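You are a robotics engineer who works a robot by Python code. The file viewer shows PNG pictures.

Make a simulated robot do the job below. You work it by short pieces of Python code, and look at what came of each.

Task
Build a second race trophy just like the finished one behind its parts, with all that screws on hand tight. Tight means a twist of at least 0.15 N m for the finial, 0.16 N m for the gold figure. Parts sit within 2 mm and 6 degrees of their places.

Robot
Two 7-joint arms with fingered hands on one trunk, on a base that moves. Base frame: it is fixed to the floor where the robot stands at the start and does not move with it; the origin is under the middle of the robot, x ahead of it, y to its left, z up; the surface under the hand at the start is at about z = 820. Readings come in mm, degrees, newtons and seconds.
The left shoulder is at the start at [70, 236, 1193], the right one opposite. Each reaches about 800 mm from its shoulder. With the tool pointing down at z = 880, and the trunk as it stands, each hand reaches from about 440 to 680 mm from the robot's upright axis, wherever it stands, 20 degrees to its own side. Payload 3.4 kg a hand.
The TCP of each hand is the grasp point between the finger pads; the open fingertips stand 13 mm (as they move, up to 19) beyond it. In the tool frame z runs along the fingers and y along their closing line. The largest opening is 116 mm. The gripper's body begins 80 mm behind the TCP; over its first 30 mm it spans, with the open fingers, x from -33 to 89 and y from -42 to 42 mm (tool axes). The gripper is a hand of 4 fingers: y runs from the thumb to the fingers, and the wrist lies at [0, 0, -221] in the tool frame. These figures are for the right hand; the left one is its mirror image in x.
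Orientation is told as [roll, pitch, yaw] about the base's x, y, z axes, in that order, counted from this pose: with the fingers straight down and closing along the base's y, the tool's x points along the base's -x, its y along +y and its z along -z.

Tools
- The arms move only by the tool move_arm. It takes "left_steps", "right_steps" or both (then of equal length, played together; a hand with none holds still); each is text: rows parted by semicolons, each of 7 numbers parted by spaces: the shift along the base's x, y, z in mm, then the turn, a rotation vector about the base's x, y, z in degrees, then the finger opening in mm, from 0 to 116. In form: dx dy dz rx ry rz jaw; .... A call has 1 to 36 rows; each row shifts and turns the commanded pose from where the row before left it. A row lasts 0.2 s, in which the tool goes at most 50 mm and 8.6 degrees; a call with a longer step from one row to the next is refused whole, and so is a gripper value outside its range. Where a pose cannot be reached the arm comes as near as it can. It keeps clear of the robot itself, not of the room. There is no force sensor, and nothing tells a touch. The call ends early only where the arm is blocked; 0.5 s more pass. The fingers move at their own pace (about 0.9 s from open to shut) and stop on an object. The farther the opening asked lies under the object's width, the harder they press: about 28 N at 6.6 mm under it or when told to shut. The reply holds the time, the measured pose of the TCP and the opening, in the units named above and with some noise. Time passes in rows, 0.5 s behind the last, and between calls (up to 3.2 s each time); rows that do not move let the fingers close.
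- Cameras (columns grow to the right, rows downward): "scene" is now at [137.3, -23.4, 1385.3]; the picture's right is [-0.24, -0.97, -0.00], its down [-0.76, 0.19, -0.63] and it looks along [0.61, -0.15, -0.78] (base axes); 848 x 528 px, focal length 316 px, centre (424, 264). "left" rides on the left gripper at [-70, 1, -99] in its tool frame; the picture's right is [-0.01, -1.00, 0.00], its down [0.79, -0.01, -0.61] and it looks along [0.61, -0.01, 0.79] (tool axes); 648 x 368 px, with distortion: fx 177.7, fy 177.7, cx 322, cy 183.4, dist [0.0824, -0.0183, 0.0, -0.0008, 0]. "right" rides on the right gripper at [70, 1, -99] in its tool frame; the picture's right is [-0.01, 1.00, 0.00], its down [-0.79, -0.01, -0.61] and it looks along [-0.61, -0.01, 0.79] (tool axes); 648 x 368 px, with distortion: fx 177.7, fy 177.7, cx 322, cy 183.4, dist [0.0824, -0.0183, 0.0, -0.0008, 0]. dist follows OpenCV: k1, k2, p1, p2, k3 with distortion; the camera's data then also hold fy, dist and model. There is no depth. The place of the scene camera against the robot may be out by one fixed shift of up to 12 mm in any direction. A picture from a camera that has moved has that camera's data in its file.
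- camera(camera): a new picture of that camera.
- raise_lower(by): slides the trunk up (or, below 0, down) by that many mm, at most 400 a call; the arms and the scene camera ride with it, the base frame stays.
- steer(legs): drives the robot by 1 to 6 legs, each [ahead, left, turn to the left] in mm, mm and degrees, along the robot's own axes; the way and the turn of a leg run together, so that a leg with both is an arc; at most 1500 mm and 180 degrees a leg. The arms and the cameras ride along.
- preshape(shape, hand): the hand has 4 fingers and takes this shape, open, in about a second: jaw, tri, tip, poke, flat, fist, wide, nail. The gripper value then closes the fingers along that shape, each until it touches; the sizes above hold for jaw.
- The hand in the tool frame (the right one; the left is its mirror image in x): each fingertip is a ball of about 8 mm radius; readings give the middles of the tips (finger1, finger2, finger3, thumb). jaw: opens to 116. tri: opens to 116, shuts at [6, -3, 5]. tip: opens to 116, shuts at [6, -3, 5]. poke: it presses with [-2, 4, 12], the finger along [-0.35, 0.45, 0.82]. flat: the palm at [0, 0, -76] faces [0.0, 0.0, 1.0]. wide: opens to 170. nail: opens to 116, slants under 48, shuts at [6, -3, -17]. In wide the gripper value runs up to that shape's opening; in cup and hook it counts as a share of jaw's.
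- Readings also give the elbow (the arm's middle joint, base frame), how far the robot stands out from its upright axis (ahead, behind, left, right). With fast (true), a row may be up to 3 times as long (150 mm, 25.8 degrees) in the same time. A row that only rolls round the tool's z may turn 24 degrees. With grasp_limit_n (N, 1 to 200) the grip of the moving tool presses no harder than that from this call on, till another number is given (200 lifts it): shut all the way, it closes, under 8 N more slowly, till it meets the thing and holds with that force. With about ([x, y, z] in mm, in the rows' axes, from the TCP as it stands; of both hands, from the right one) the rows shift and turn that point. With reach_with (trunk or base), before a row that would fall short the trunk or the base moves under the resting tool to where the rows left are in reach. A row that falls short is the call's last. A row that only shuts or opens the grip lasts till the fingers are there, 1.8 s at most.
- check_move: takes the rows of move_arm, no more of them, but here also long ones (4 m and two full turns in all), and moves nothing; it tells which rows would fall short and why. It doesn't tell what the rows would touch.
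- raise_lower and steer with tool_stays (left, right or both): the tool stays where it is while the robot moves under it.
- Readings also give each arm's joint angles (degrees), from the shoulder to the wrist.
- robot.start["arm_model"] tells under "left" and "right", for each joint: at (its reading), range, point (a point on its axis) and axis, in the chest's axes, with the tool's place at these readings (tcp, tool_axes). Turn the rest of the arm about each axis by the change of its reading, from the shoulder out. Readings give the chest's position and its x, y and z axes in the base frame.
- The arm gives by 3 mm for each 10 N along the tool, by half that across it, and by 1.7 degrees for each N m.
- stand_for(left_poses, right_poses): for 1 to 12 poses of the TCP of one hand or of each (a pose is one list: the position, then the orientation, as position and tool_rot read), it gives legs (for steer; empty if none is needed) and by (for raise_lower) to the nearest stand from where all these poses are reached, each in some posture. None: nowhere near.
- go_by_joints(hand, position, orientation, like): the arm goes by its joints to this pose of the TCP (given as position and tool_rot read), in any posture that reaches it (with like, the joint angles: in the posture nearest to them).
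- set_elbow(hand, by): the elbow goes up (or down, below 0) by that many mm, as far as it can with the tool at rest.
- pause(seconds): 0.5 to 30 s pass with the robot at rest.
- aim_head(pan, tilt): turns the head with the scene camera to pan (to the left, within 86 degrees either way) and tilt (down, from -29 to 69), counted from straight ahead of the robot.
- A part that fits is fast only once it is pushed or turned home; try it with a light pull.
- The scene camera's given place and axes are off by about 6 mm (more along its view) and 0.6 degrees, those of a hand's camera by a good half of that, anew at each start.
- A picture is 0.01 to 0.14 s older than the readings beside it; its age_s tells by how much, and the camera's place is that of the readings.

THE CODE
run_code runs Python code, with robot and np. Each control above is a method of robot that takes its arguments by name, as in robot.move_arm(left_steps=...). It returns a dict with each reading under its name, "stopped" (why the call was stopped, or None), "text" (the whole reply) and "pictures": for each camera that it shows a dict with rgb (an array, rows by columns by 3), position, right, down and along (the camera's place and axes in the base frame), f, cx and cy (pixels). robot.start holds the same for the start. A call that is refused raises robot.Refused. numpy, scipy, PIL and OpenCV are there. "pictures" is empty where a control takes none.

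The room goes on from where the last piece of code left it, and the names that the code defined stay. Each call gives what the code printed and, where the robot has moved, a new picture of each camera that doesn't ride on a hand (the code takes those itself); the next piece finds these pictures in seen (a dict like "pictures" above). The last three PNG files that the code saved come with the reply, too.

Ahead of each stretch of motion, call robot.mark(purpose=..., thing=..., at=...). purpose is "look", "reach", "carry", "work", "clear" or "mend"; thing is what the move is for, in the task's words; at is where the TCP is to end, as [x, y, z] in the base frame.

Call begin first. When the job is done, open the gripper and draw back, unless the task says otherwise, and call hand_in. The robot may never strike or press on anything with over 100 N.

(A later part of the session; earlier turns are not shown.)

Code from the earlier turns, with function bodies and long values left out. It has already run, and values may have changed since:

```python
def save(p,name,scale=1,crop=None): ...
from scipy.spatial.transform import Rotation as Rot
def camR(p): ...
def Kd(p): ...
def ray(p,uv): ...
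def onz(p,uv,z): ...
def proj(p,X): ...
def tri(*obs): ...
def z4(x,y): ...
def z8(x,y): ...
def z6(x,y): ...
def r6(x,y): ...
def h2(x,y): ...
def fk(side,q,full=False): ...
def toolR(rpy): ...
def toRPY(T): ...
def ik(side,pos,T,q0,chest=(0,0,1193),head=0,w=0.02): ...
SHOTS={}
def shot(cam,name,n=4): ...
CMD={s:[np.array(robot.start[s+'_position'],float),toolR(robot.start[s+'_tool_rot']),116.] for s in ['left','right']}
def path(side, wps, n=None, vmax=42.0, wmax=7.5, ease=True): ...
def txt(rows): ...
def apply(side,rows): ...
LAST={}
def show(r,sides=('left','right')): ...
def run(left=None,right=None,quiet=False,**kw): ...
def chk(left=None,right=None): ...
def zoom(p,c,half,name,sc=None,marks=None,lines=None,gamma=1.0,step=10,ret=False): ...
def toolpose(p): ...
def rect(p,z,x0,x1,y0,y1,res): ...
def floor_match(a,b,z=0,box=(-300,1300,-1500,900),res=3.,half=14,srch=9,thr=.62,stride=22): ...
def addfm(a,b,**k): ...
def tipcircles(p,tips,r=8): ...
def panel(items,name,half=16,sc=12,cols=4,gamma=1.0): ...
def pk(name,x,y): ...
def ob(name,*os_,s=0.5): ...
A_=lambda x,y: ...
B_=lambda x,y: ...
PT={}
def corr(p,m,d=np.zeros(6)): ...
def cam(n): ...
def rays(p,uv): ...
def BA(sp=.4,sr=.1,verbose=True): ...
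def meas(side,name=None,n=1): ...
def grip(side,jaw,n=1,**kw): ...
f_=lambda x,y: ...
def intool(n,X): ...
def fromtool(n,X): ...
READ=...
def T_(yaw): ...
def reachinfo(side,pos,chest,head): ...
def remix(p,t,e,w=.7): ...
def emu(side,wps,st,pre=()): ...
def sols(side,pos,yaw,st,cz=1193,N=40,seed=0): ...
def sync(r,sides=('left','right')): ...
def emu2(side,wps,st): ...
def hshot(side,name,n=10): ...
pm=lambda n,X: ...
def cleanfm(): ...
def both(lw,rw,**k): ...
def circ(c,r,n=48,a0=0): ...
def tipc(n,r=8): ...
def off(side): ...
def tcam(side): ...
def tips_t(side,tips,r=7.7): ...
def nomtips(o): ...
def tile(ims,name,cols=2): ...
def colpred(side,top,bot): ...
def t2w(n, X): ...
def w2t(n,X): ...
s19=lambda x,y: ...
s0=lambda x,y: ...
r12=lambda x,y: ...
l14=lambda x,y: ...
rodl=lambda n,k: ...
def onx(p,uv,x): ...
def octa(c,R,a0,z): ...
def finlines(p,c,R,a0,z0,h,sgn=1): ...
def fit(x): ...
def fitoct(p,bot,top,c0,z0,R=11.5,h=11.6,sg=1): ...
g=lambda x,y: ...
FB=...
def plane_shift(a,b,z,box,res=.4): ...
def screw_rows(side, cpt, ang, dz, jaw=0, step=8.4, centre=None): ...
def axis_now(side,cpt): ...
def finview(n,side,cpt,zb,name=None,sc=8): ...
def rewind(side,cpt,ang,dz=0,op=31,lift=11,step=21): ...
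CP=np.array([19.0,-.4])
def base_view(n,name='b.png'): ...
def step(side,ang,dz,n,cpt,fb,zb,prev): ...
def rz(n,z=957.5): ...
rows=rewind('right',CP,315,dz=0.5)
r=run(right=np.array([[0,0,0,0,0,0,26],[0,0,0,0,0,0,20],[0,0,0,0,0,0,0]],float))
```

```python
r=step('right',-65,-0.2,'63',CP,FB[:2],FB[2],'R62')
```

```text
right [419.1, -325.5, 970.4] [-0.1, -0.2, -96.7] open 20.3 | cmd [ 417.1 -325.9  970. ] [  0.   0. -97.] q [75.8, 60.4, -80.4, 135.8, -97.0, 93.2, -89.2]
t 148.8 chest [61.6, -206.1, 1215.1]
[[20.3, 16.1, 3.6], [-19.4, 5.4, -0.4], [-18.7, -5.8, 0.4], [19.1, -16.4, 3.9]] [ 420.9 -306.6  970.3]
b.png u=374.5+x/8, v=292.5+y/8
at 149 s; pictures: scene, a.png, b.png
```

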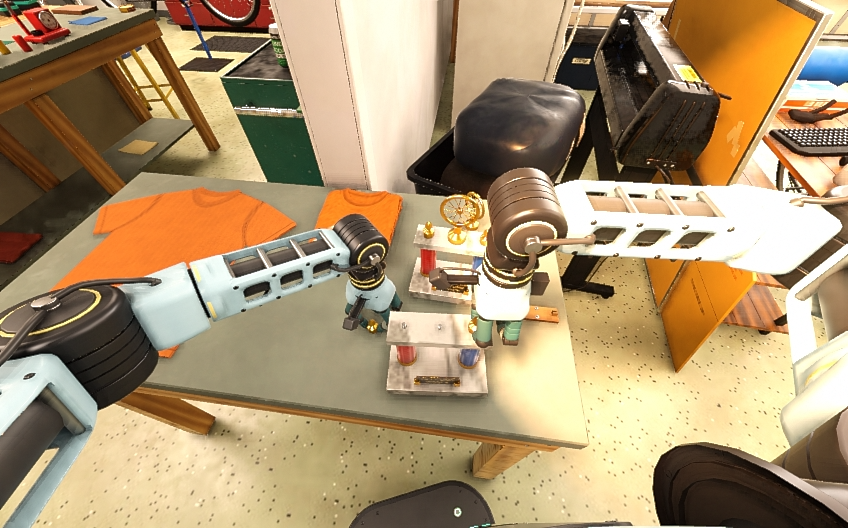

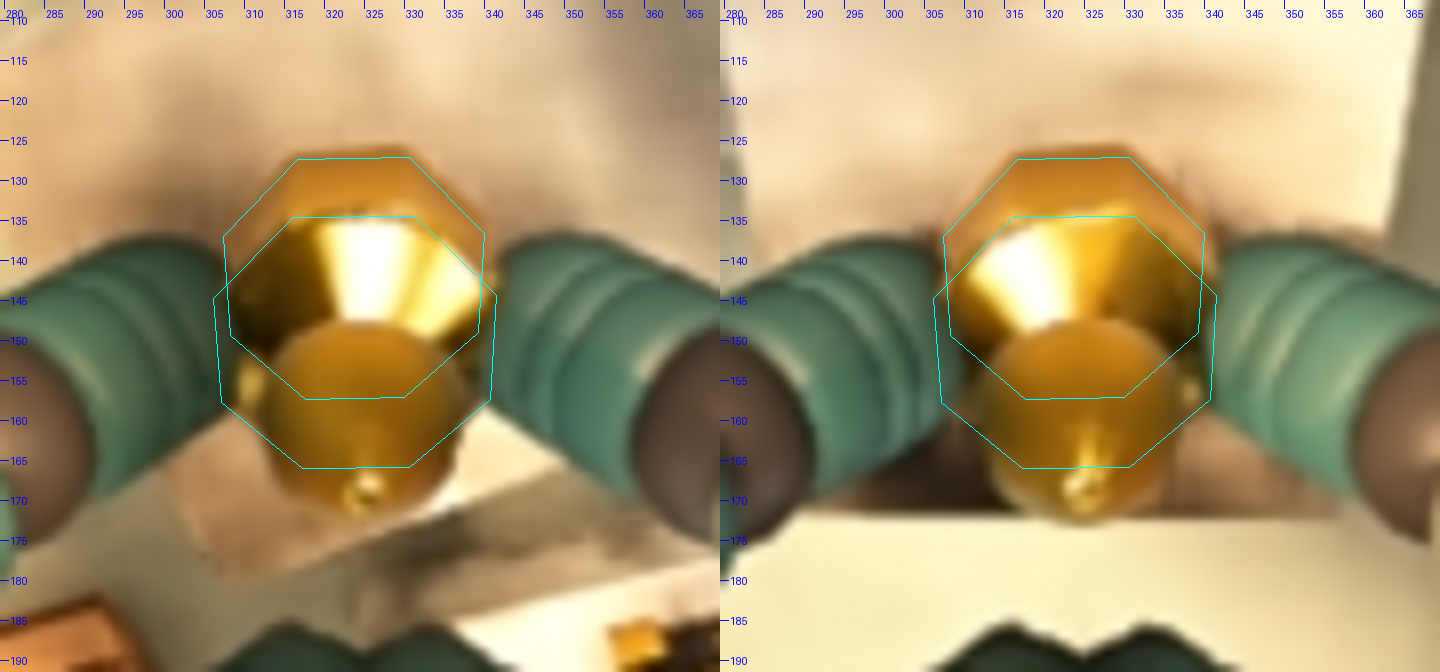

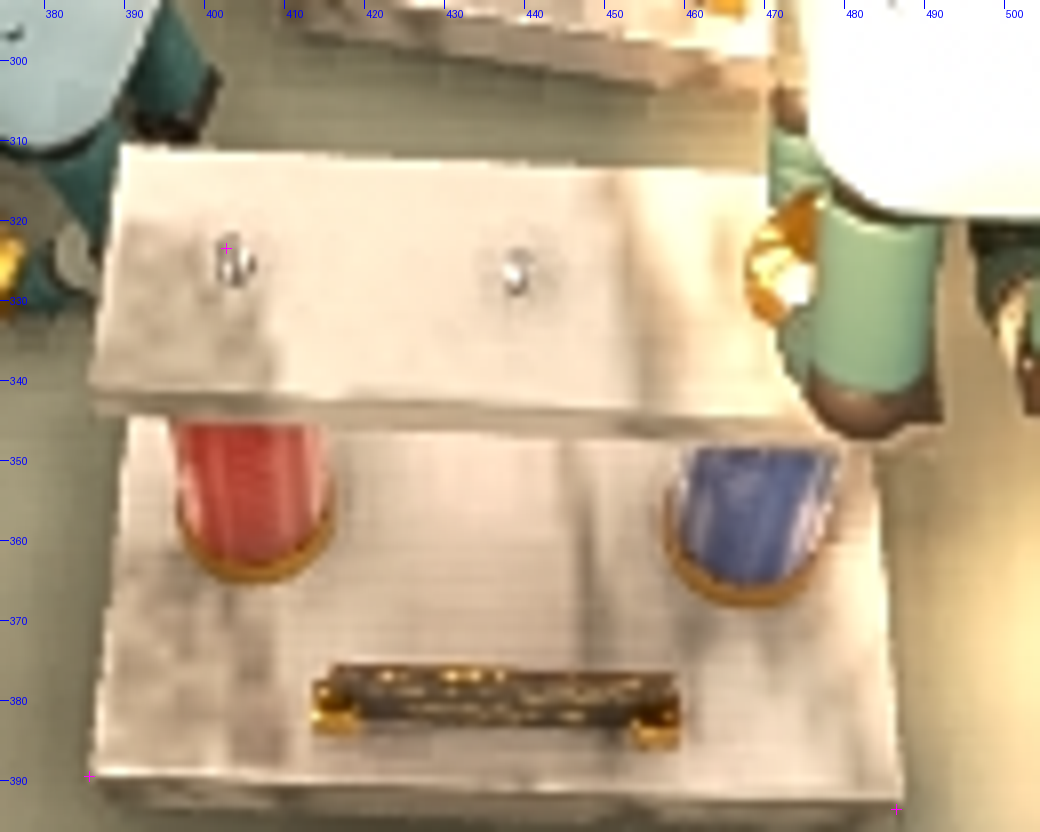

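```python
def lag(side,n=6):
    rs=[robot.camera(camera=side) for _ in range(n)]
    try:
        y=np.array([q[side+'_tool_rot'][2] for q in rs]); 
    except Exception as e:
        y=np.array([LAST[side+'_tool_rot'][2]])
    c=toRPY(CMD[side][1])[2]
    return np.mean((y-c+180)%360-180)
def turn_until(side,cpt,angs,dz,tag):
    t0=np.array(LAST[side+'_fingertips']); names=[]
    for i,a in enumerate(angs):
        r=run(**{side:screw_rows(side,cpt,a,dz)}); t=np.array(r[side+'_fingertips'])
        lg=(r[side+'_tool_rot'][2]-toRPY(CMD[side][1])[2]+180)%360-180
        nm=side[0].upper()+tag+'abcdefg'[i]; hshot(side,nm,6); names.append(nm)
        print('  lag %.2f'%lg,'dtips',np.abs(t-t0).max().round(2),t.tolist(),axis_now(side,cpt))
        if r.get('stopped') or lg>0.55 or np.abs(t-t0).max()>0.45: break
    return names
print([k for k in SHOTS['R63']['rs'][0]])
names=turn_until('right',CP,[-63,-63],-0.2,'64')
shot('scene','S64',8)
tile([finview(k,'right',FB[:2],FB[2],sc=6) for k in['R63']+names],'a.png',3); base_view('S64')
```

```text
['stopped', 'taken']
right [402.0, -313.8, 970.2] [0.1, 0.0, -159.9] open 20.3 | cmd [ 401.3 -313.9  969.8] [   0.    0. -160.] q [72.7, 57.9, -77.9, 138.1, -98.3, 95.0, -21.9]
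t 151.1 chest [61.5, -205.7, 1215.1]
  lag 0.10 dtips 0.0 [[20.3, 16.1, 3.6], [-19.4, 5.4, -0.4], [-18.7, -5.8, 0.4], [19.1, -16.4, 3.9]] [ 419.7 -306.9  970.2]
right [405.6, -293.1, 970.2] [0.0, 0.0, 136.8] open 20.3 | cmd [ 404.9 -294.4  969.6] [  0.   0. 137.] q [70.1, 52.5, -76.1, 135.4, -100.2, 96.9, 43.3]
t 153.3 chest [60.7, -205.8, 1218.8]
  lag -0.20 dtips 0.0 [[20.3, 16.1, 3.6], [-19.4, 5.4, -0.4], [-18.7, -5.8, 0.4], [19.1, -16.4, 3.9]] [ 419.7 -305.8  970.2]
b.png u=374.5+x/8, v=292.5+y/8
at 153 s; pictures: scene, a.png, b.png
```

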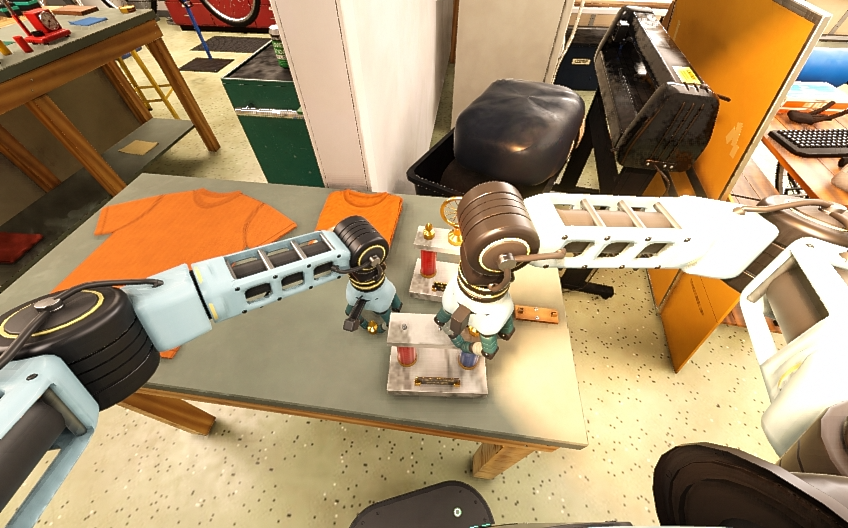

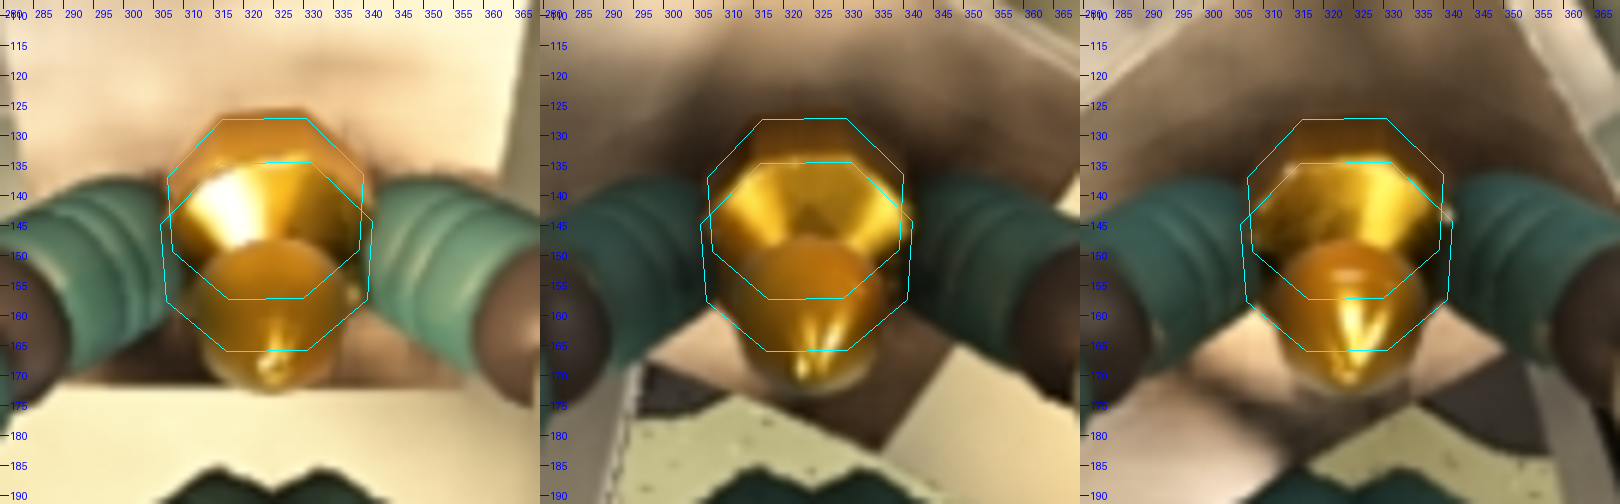

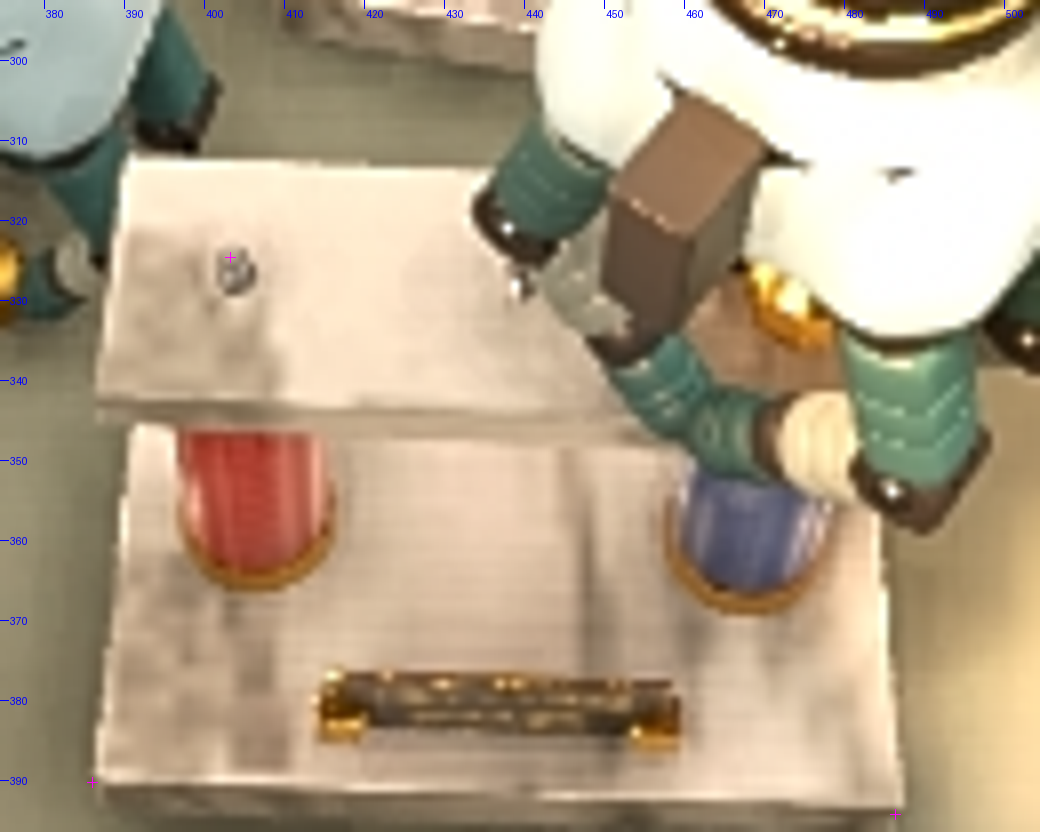

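```python
names=turn_until('right',CP,[-62,-62],-0.2,'65')
shot('scene','S65',8)
tile([finview(k,'right',FB[:2],FB[2],sc=6) for k in['R63']+names],'a.png',3); base_view('S65')
```

```text
right [423.8, -287.6, 970.4] [0.0, -0.2, 75.4] open 18.6 | cmd [ 423.6 -288.6  969.4] [ 0.  0. 75.] q [70.1, 50.7, -74.6, 131.2, -99.7, 97.7, 102.1]
t 155.6 chest [61.3, -204.9, 1214.2]
  lag 0.40 dtips 3.3 [[20.1, 12.8, 3.0], [-18.8, 3.7, -0.8], [-19.1, -5.0, 0.4], [17.1, -13.6, 2.9]] [ 419.4 -306.1  970.3]
b.png u=374.5+x/8, v=292.5+y/8
at 156 s; pictures: scene, a.png, b.png
```

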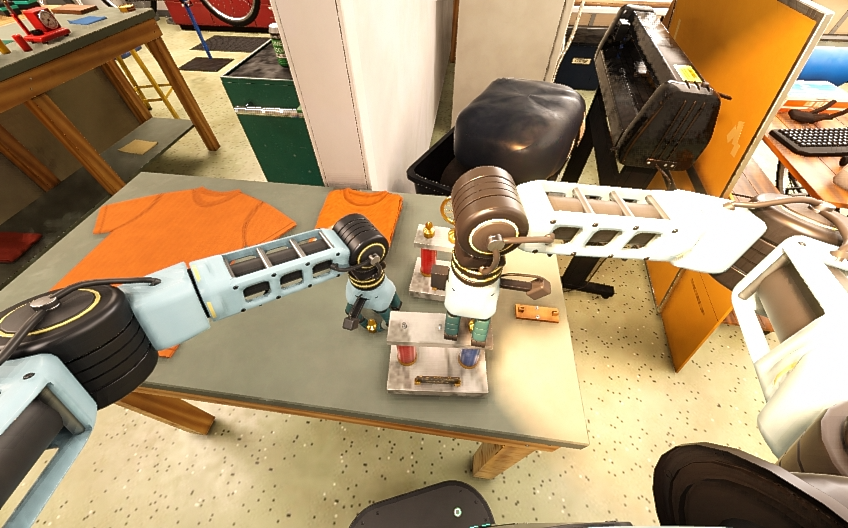

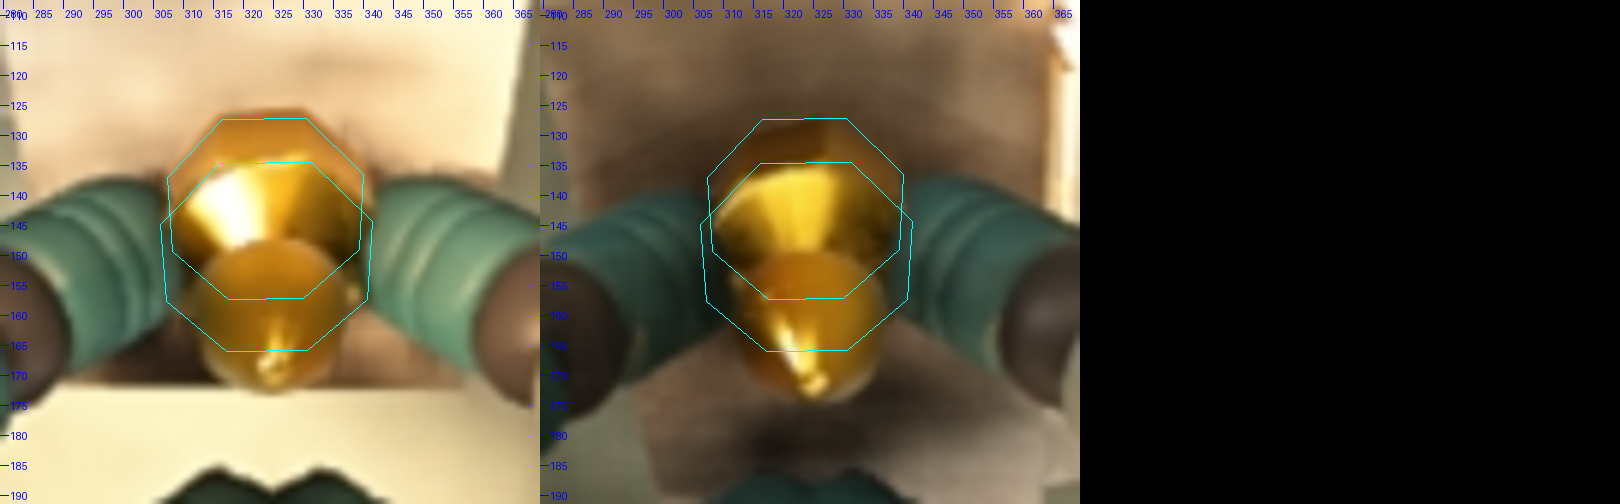

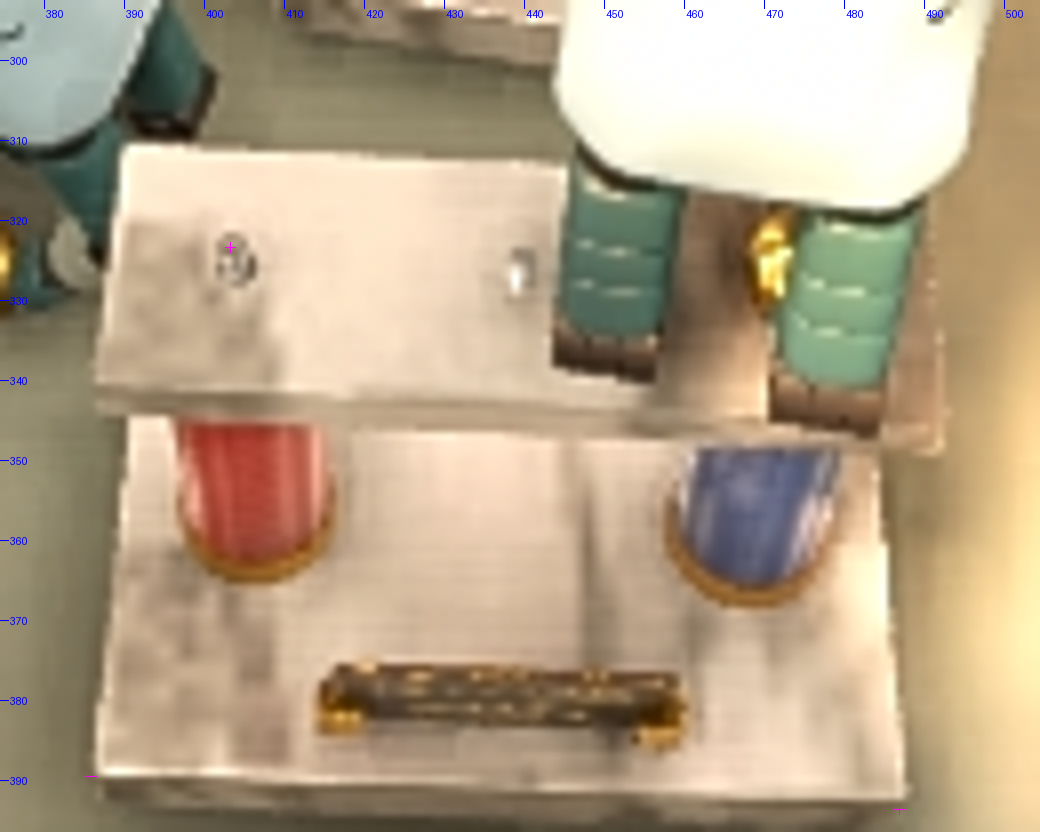

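```python
def camyaw(p):
    r=np.array(p['right']); return np.degrees(np.arctan2(r[1],r[0]))-90
for k,c in[('R61',13),('R62',-32),('R63',-97),('R64a',-160),('R64b',137),('R65a',75)]:
    print(k,((camyaw(SHOTS[k])-c+180)%360-180).round(3),SHOTS[k]['sd'],READ[k])
ys=[camyaw(robot.camera(camera='right')['pictures']['right']) for _ in range(12)]
print(np.round(ys,2))
# base position over the last scene pictures
ims=[]
for k in ['S62','S63','S64','S65']:
    ims.append(zoom(k,(436,385),(60,14),None,sc=12,step=10,ret=True,marks=proj(cam(k),[PT[q] for q in['baseFR','baseFL']])))
tile(ims,'a.png',1)
```

```text
R61 -0.557 [0. 0. 0.] ([439.1, -300.2, 970.7], [-0.2, 0.1, 13.0])
R62 -0.613 [0. 0. 0.] ([436.9, -315.0, 970.1], [0.0, -0.2, -32.1])
R63 -0.163 [0. 0. 0.] ([419.1, -325.5, 970.4], [-0.1, -0.2, -96.7])
R64a -0.351 [0. 0. 0.] ([402.0, -313.8, 970.2], [0.1, 0.0, -159.9])
R64b -0.628 [0. 0. 0.] ([405.6, -293.1, 970.2], [0.0, 0.0, 136.8])
R65a -0.077 [0. 0. 0.] ([423.8, -287.6, 970.4], [0.0, -0.2, 75.4])
[75. 75. 75. 75. 75. 75. 75. 75. 75. 75. 75. 75.]
at 156 s; pictures: a.png
```

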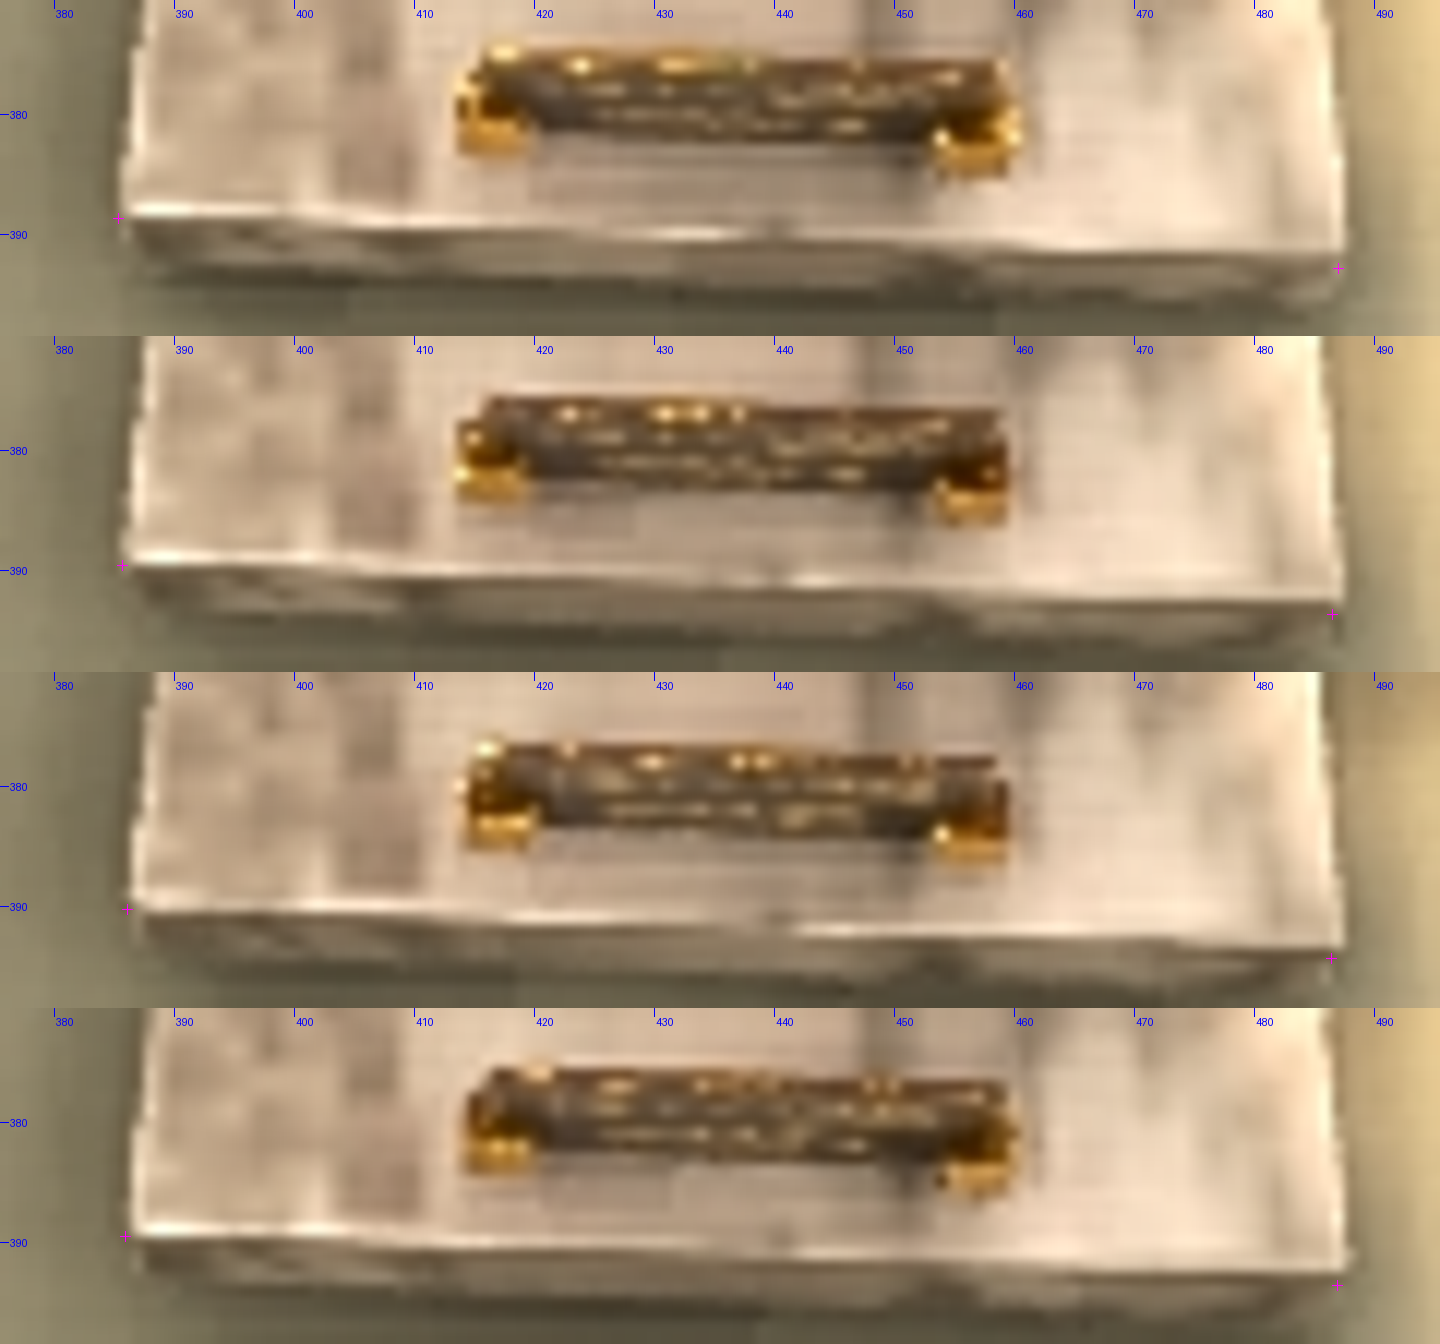

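```python
names=turn_until('right',CP,[-20],0,'66')
shot('scene','S66',8)
def gam(im,g=0.6):
    return im
tile([finview(k,'right',FB[:2],FB[2],sc=8) for k in['R65a']+names],'a.png',2); base_view('S66')
```

```text
right [430.8, -290.2, 970.3] [0.0, -0.1, 55.4] open 18.2 | cmd [ 429.6 -291.2  969.4] [ 0.  0. 55.] q [69.2, 50.7, -73.4, 130.3, -100.2, 98.4, 121.0]
t 156.8 chest [61.4, -205.0, 1214.2]
  lag 0.40 dtips 2.0 [[20.1, 12.8, 3.0], [-18.8, 3.7, -0.8], [-19.1, -5.0, 0.4], [18.1, -15.6, 3.0]] [ 420.3 -306.1  970.3]
b.png u=374.5+x/8, v=292.5+y/8
at 157 s; pictures: scene, a.png, b.png
```

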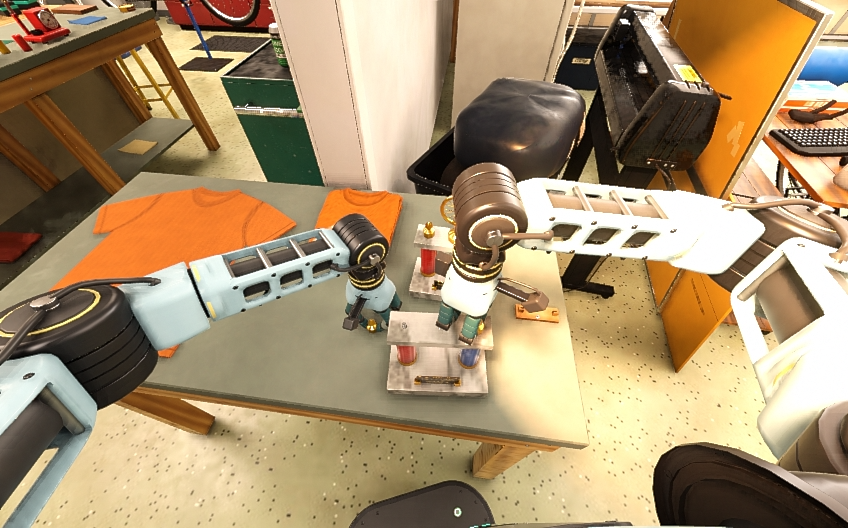

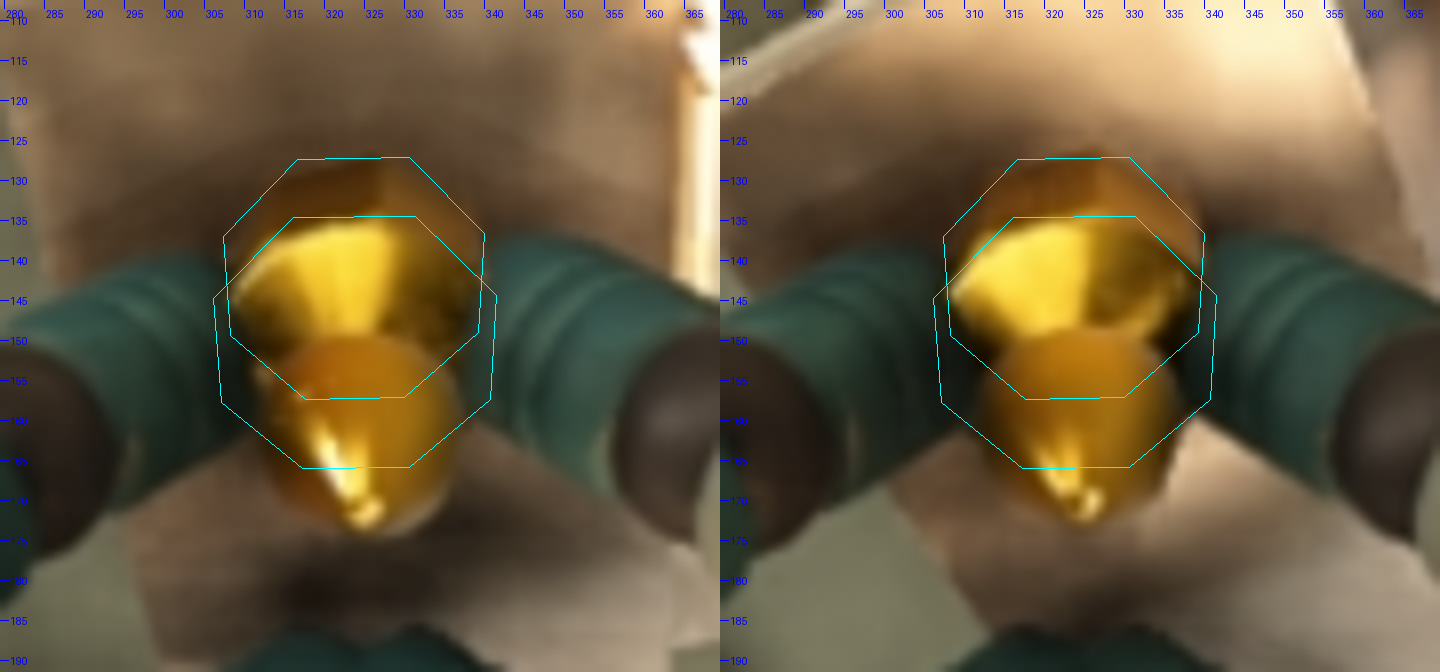

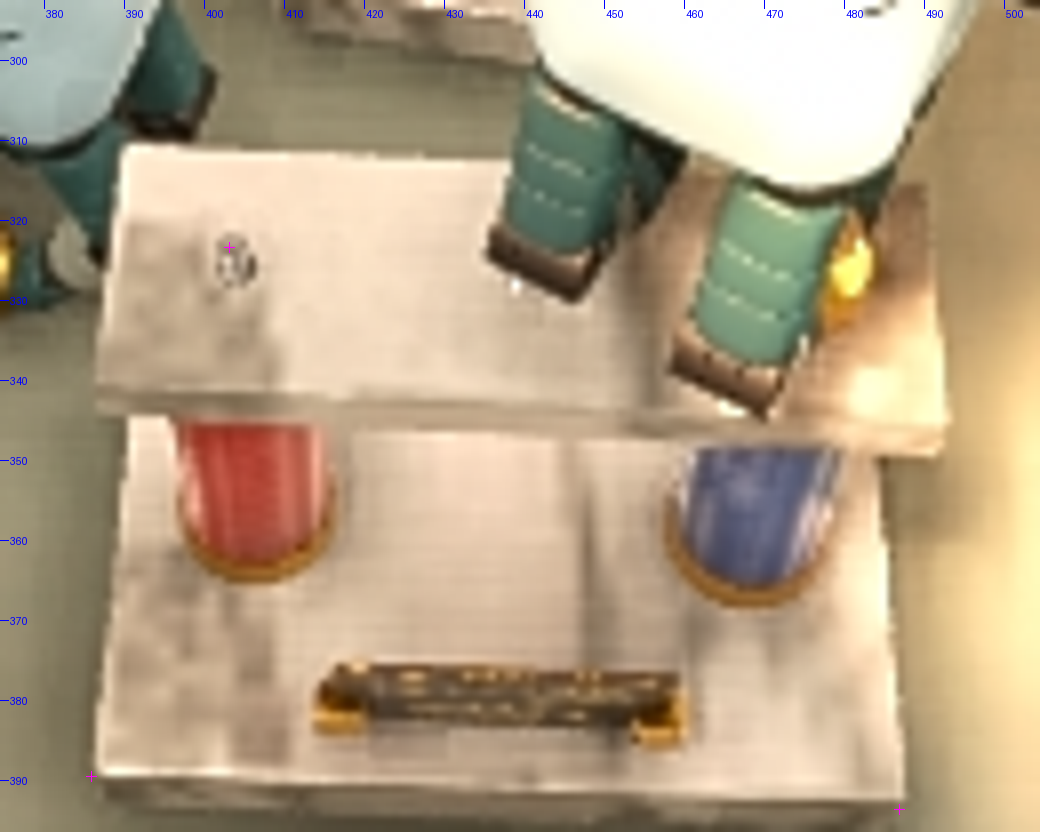

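```python
names=turn_until('right',CP,[-20],0,'67')
shot('scene','S67',8)
tile([finview(k,'right',FB[:2],FB[2],sc=8) for k in['R66a']+names],'a.png',2); base_view('S67')
```

```text
right [437.1, -294.3, 970.7] [-0.2, 0.1, 35.1] open 17.9 | cmd [ 434.4 -295.8  969.4] [ 0.  0. 35.] q [68.1, 51.1, -72.1, 129.5, -100.4, 99.1, 139.9]
t 158.1 chest [62.4, -205.1, 1215.7]
  lag 0.10 dtips 0.3 [[20.1, 12.8, 3.0], [-18.8, 3.7, -0.8], [-19.1, -5.0, 0.4], [18.4, -15.4, 2.7]] [ 421.8 -305.6  970.7]
b.png u=374.5+x/8, v=292.5+y/8
at 158 s; pictures: scene, a.png, b.png
```

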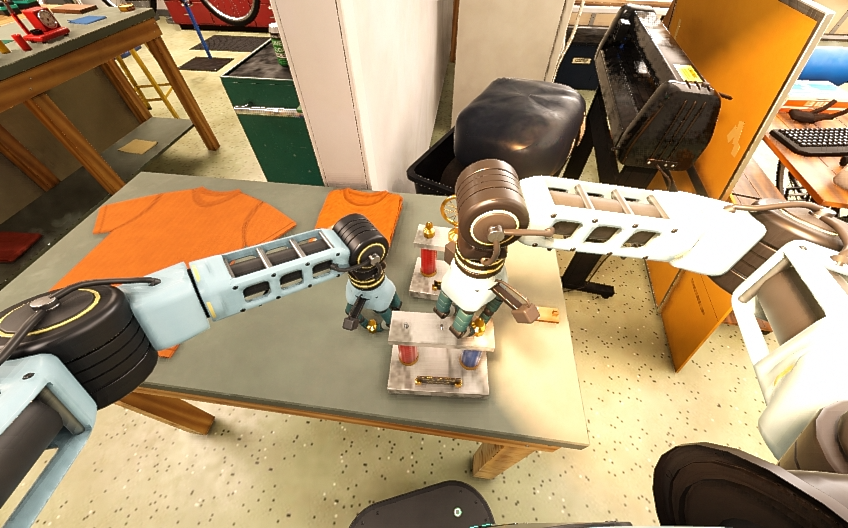

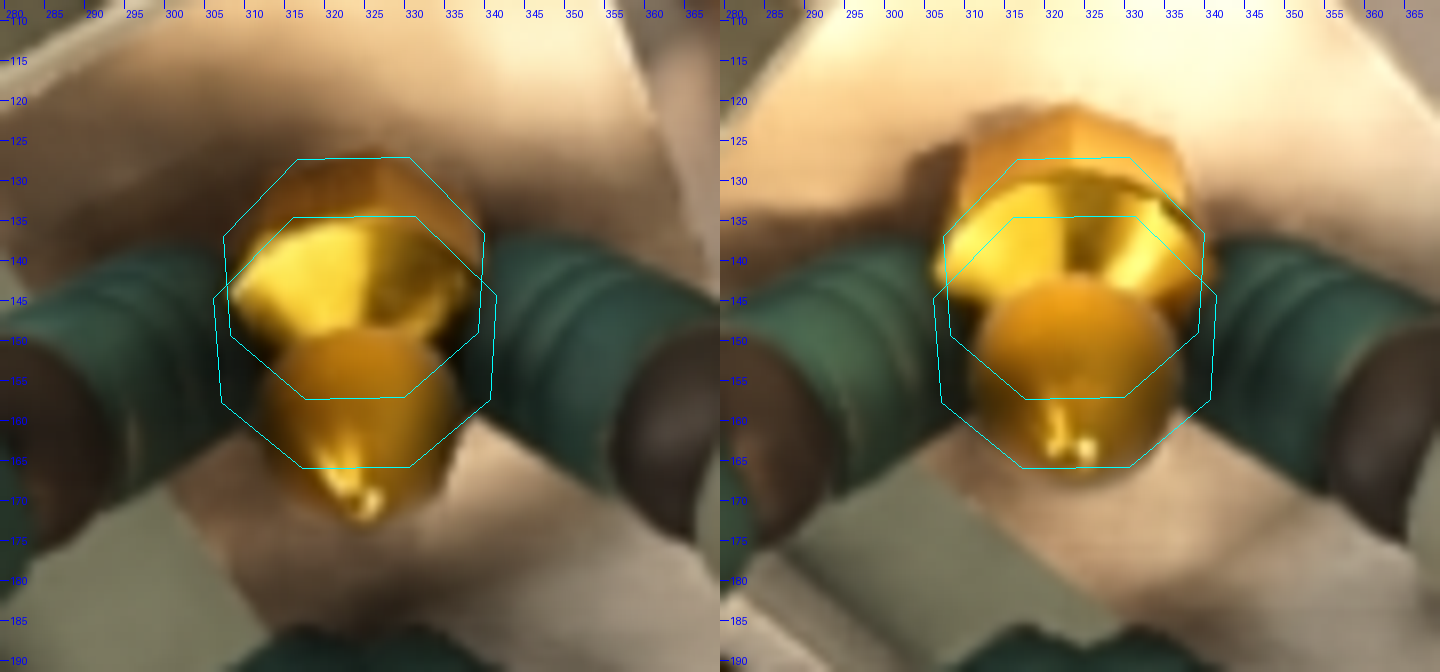

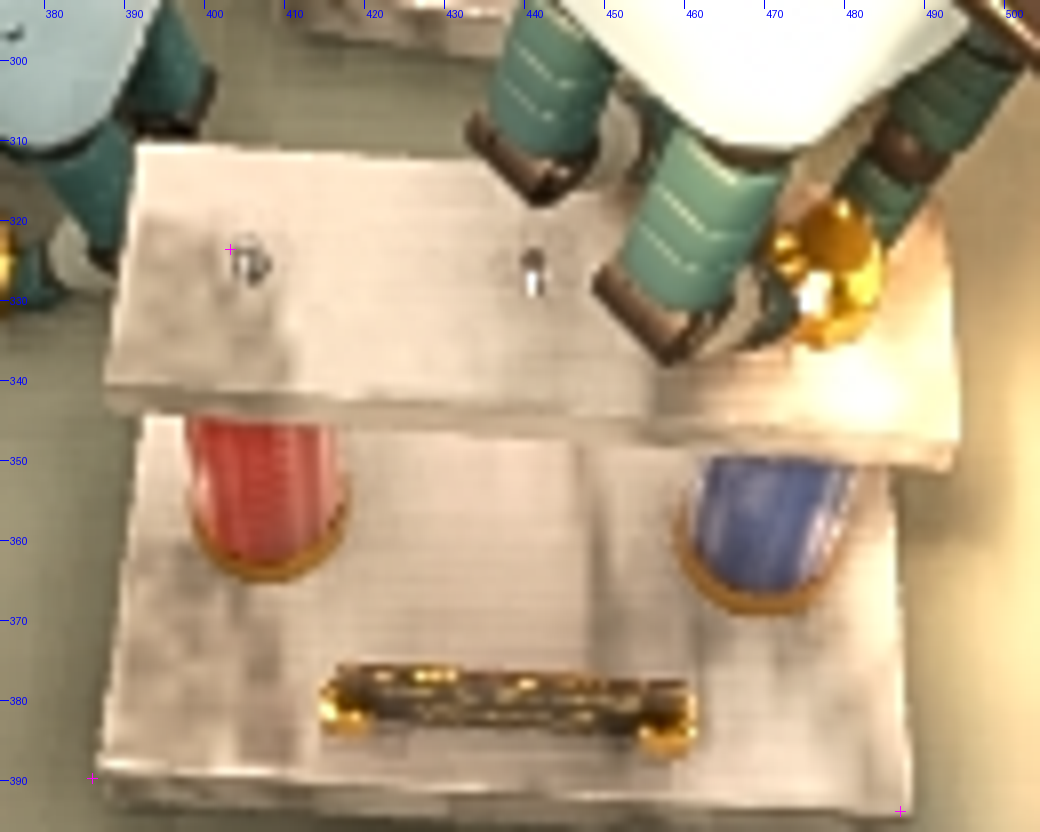

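```python
hshot('right','R68',16)
r=grip('right',33)
hshot('right','R69',16); shot('scene','S69',8)
from PIL import Image
a=SHOTS['R68']['rgb']; b=SHOTS['R69']['rgb']
Image.fromarray(np.vstack([a,b])).resize((648*2,368*4),Image.BICUBIC).save('a.png')
base_view('S69')
```

```text
right [434.3, -295.3, 971.5] [-0.1, 0.2, 35.1] open 32.4 | cmd [ 434.4 -295.8  969.4] [ 0.  0. 35.] q [68.2, 51.1, -72.0, 129.5, -100.1, 99.3, 139.8]
t 159.5 chest [61.9, -205.4, 1215.3]
b.png u=374.5+x/8, v=292.5+y/8
at 160 s; pictures: scene, a.png, b.png
```

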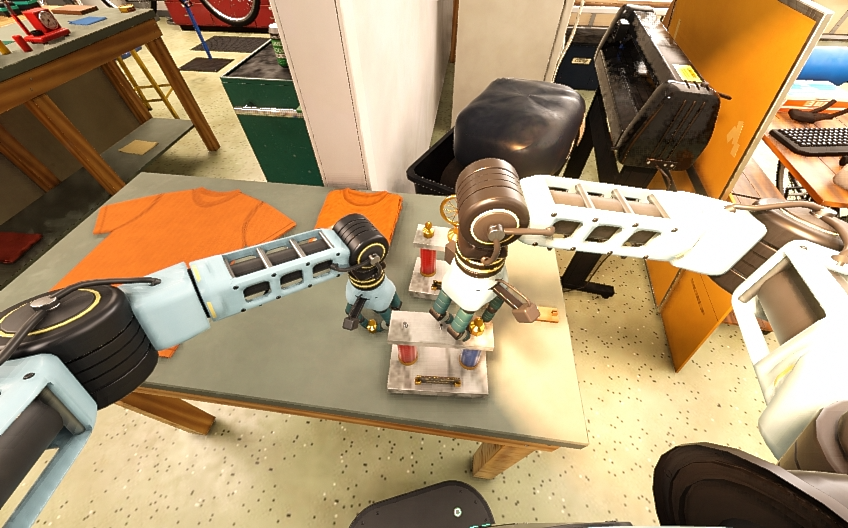

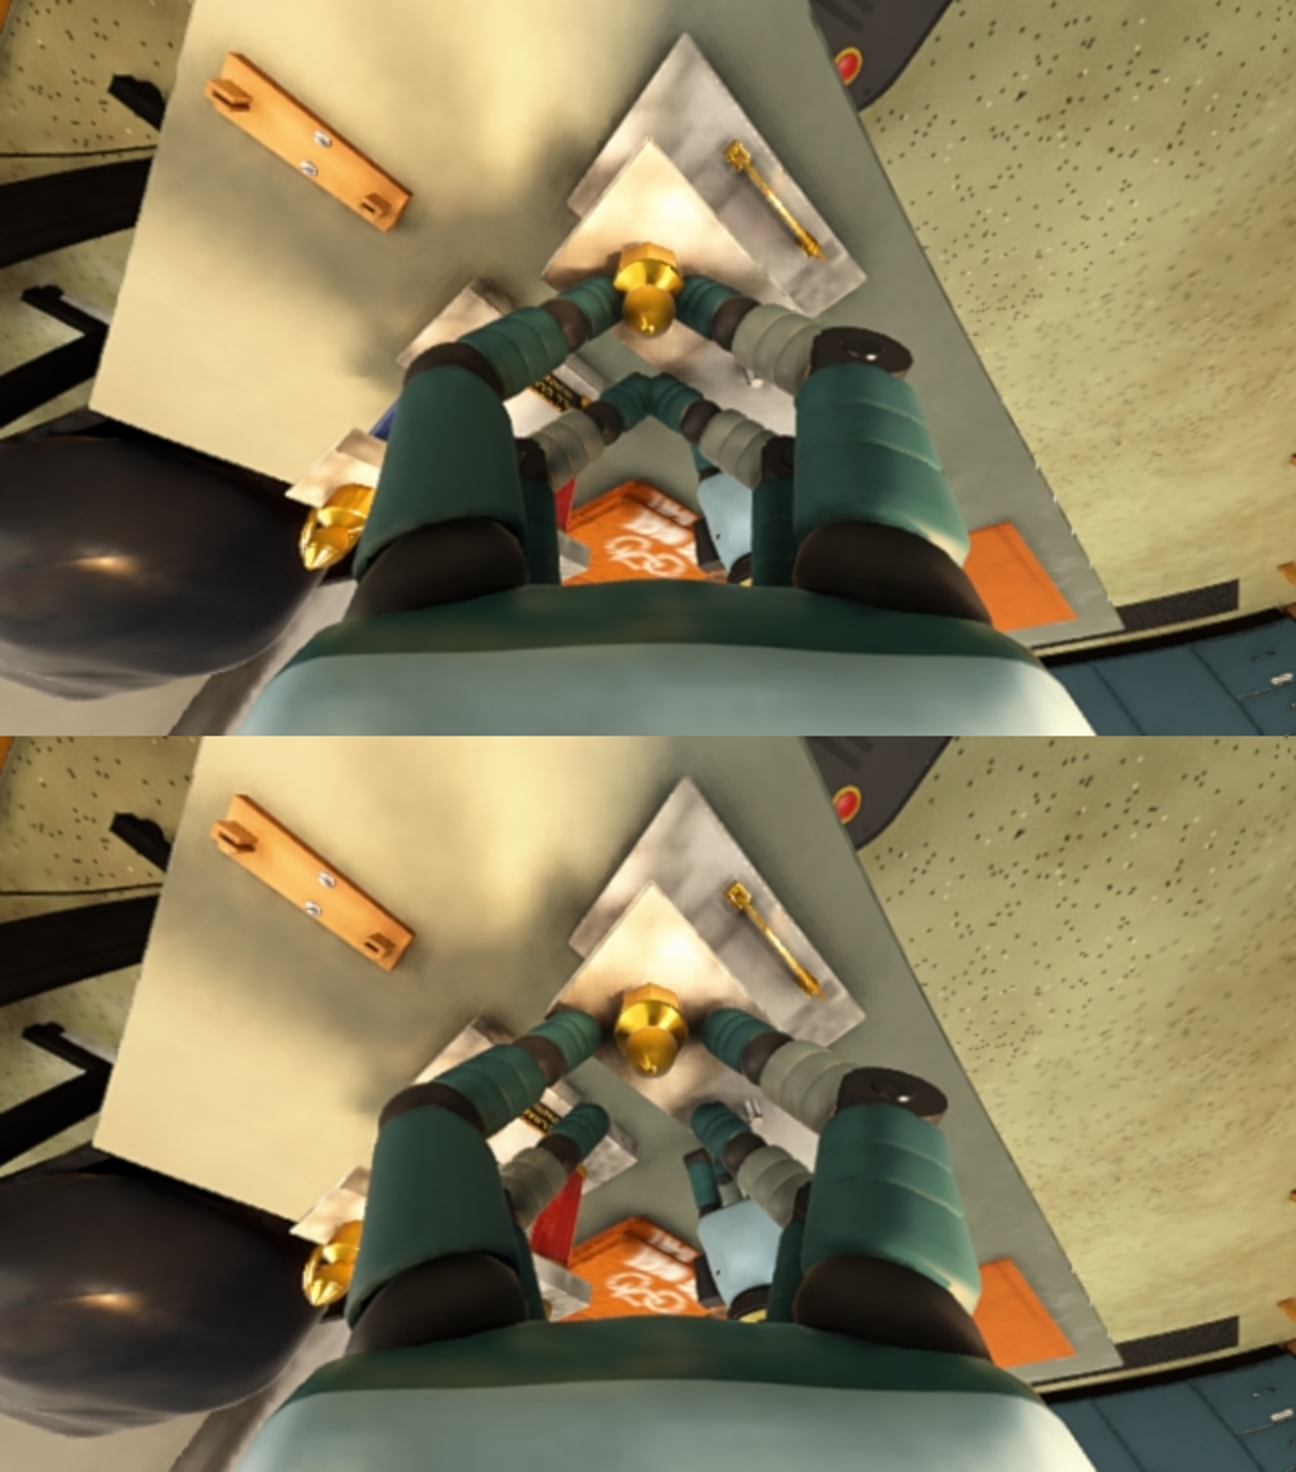

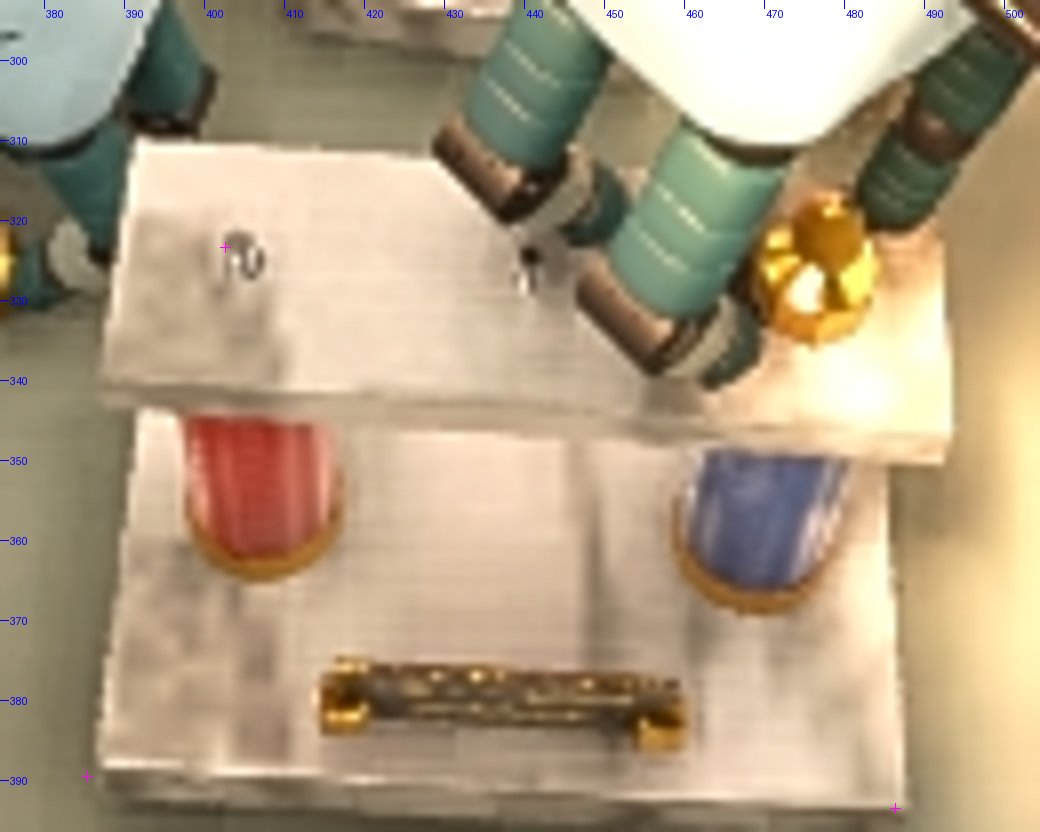

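```python
import cv2
from scipy.optimize import least_squares
def springback(n0,n1,polys,draw=None,win=15):
    a=cv2.cvtColor(SHOTS[n0]['rgb'],cv2.COLOR_RGB2GRAY); b=cv2.cvtColor(SHOTS[n1]['rgb'],cv2.COLOR_RGB2GRAY)
    def nrm(g):
        g=g.astype(np.float32); m=cv2.GaussianBlur(g,(0,0),8); return np.clip(128+160*(g-m)/(m+20),0,255).astype(np.uint8)
    a,b=nrm(a),nrm(b)
    c0=cam(n0); X=[];U=[];G=[]
    for gi,(poly,z) in enumerate(polys):
        m=np.zeros(a.shape,np.uint8); cv2.fillPoly(m,[np.array(poly,np.int32)],255)
        pts=cv2.goodFeaturesToTrack(a,80,0.04,5,mask=m)
        if pts is None: continue
        q,st,er=cv2.calcOpticalFlowPyrLK(a,b,pts,None,winSize=(win,win),maxLevel=2,criteria=(3,60,0.001))
        bk,st2,_=cv2.calcOpticalFlowPyrLK(b,a,q,None,winSize=(win,win),maxLevel=2,criteria=(3,60,0.001))
        for p,qq,s,bb in zip(pts[:,0],q[:,0],st[:,0],bk[:,0]):
            if s and np.linalg.norm(bb-p)<0.15:
                X.append(onz(c0,p.astype(float),z)); U.append(qq.astype(float)+proj(c0,X[-1])[0]-p); G.append(gi)
    X=np.array(X);U=np.array(U);G=np.array(G)
    tcp=np.array(READ[n0][0],float)
    def f(x):
        Rm=Rot.from_rotvec(np.radians(x[3:])).as_matrix()
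        Y=(X-tcp-x[:3])@Rm+tcp   # world as seen from the moved tool
        return (proj(c0,Y)-U).ravel()
    s=least_squares(f,np.zeros(6),loss='soft_l1',f_scale=0.15)
    res=f(s.x).reshape(-1,2); J=s.jac; cov=np.linalg.inv(J.T@J)*np.mean(res**2)
    print('n',np.bincount(G),'shift',np.round(s.x[:3],2).tolist(),'turn',np.round(s.x[3:],3).tolist(),'sd',np.round(np.sqrt(np.diag(cov)),3).tolist(),'rms',np.sqrt(np.mean(res**2)).round(3))
    return s.x
polys=[([(470,10),(640,10),(640,270),(560,270),(490,130)],0),([(8,8),(80,8),(50,36),(50,70),(8,70)],0),([(95,20),(130,20),(215,95),(195,122),(95,55)],826),([(40,195),(60,195),(60,215),(40,215)],820),([(490,255),(510,255),(545,310),(570,310),(570,322),(500,322)],820)]
x=springback('R68','R69',polys)
```

```text
n [80 25 20  4  2] shift [-1.13, -1.54, 1.01] turn [-0.028, 0.104, -0.019] sd [0.043, 0.035, 0.037, 0.002, 0.003, 0.002] rms 0.084
at 160 s; pictures: none, as the robot has not moved
```

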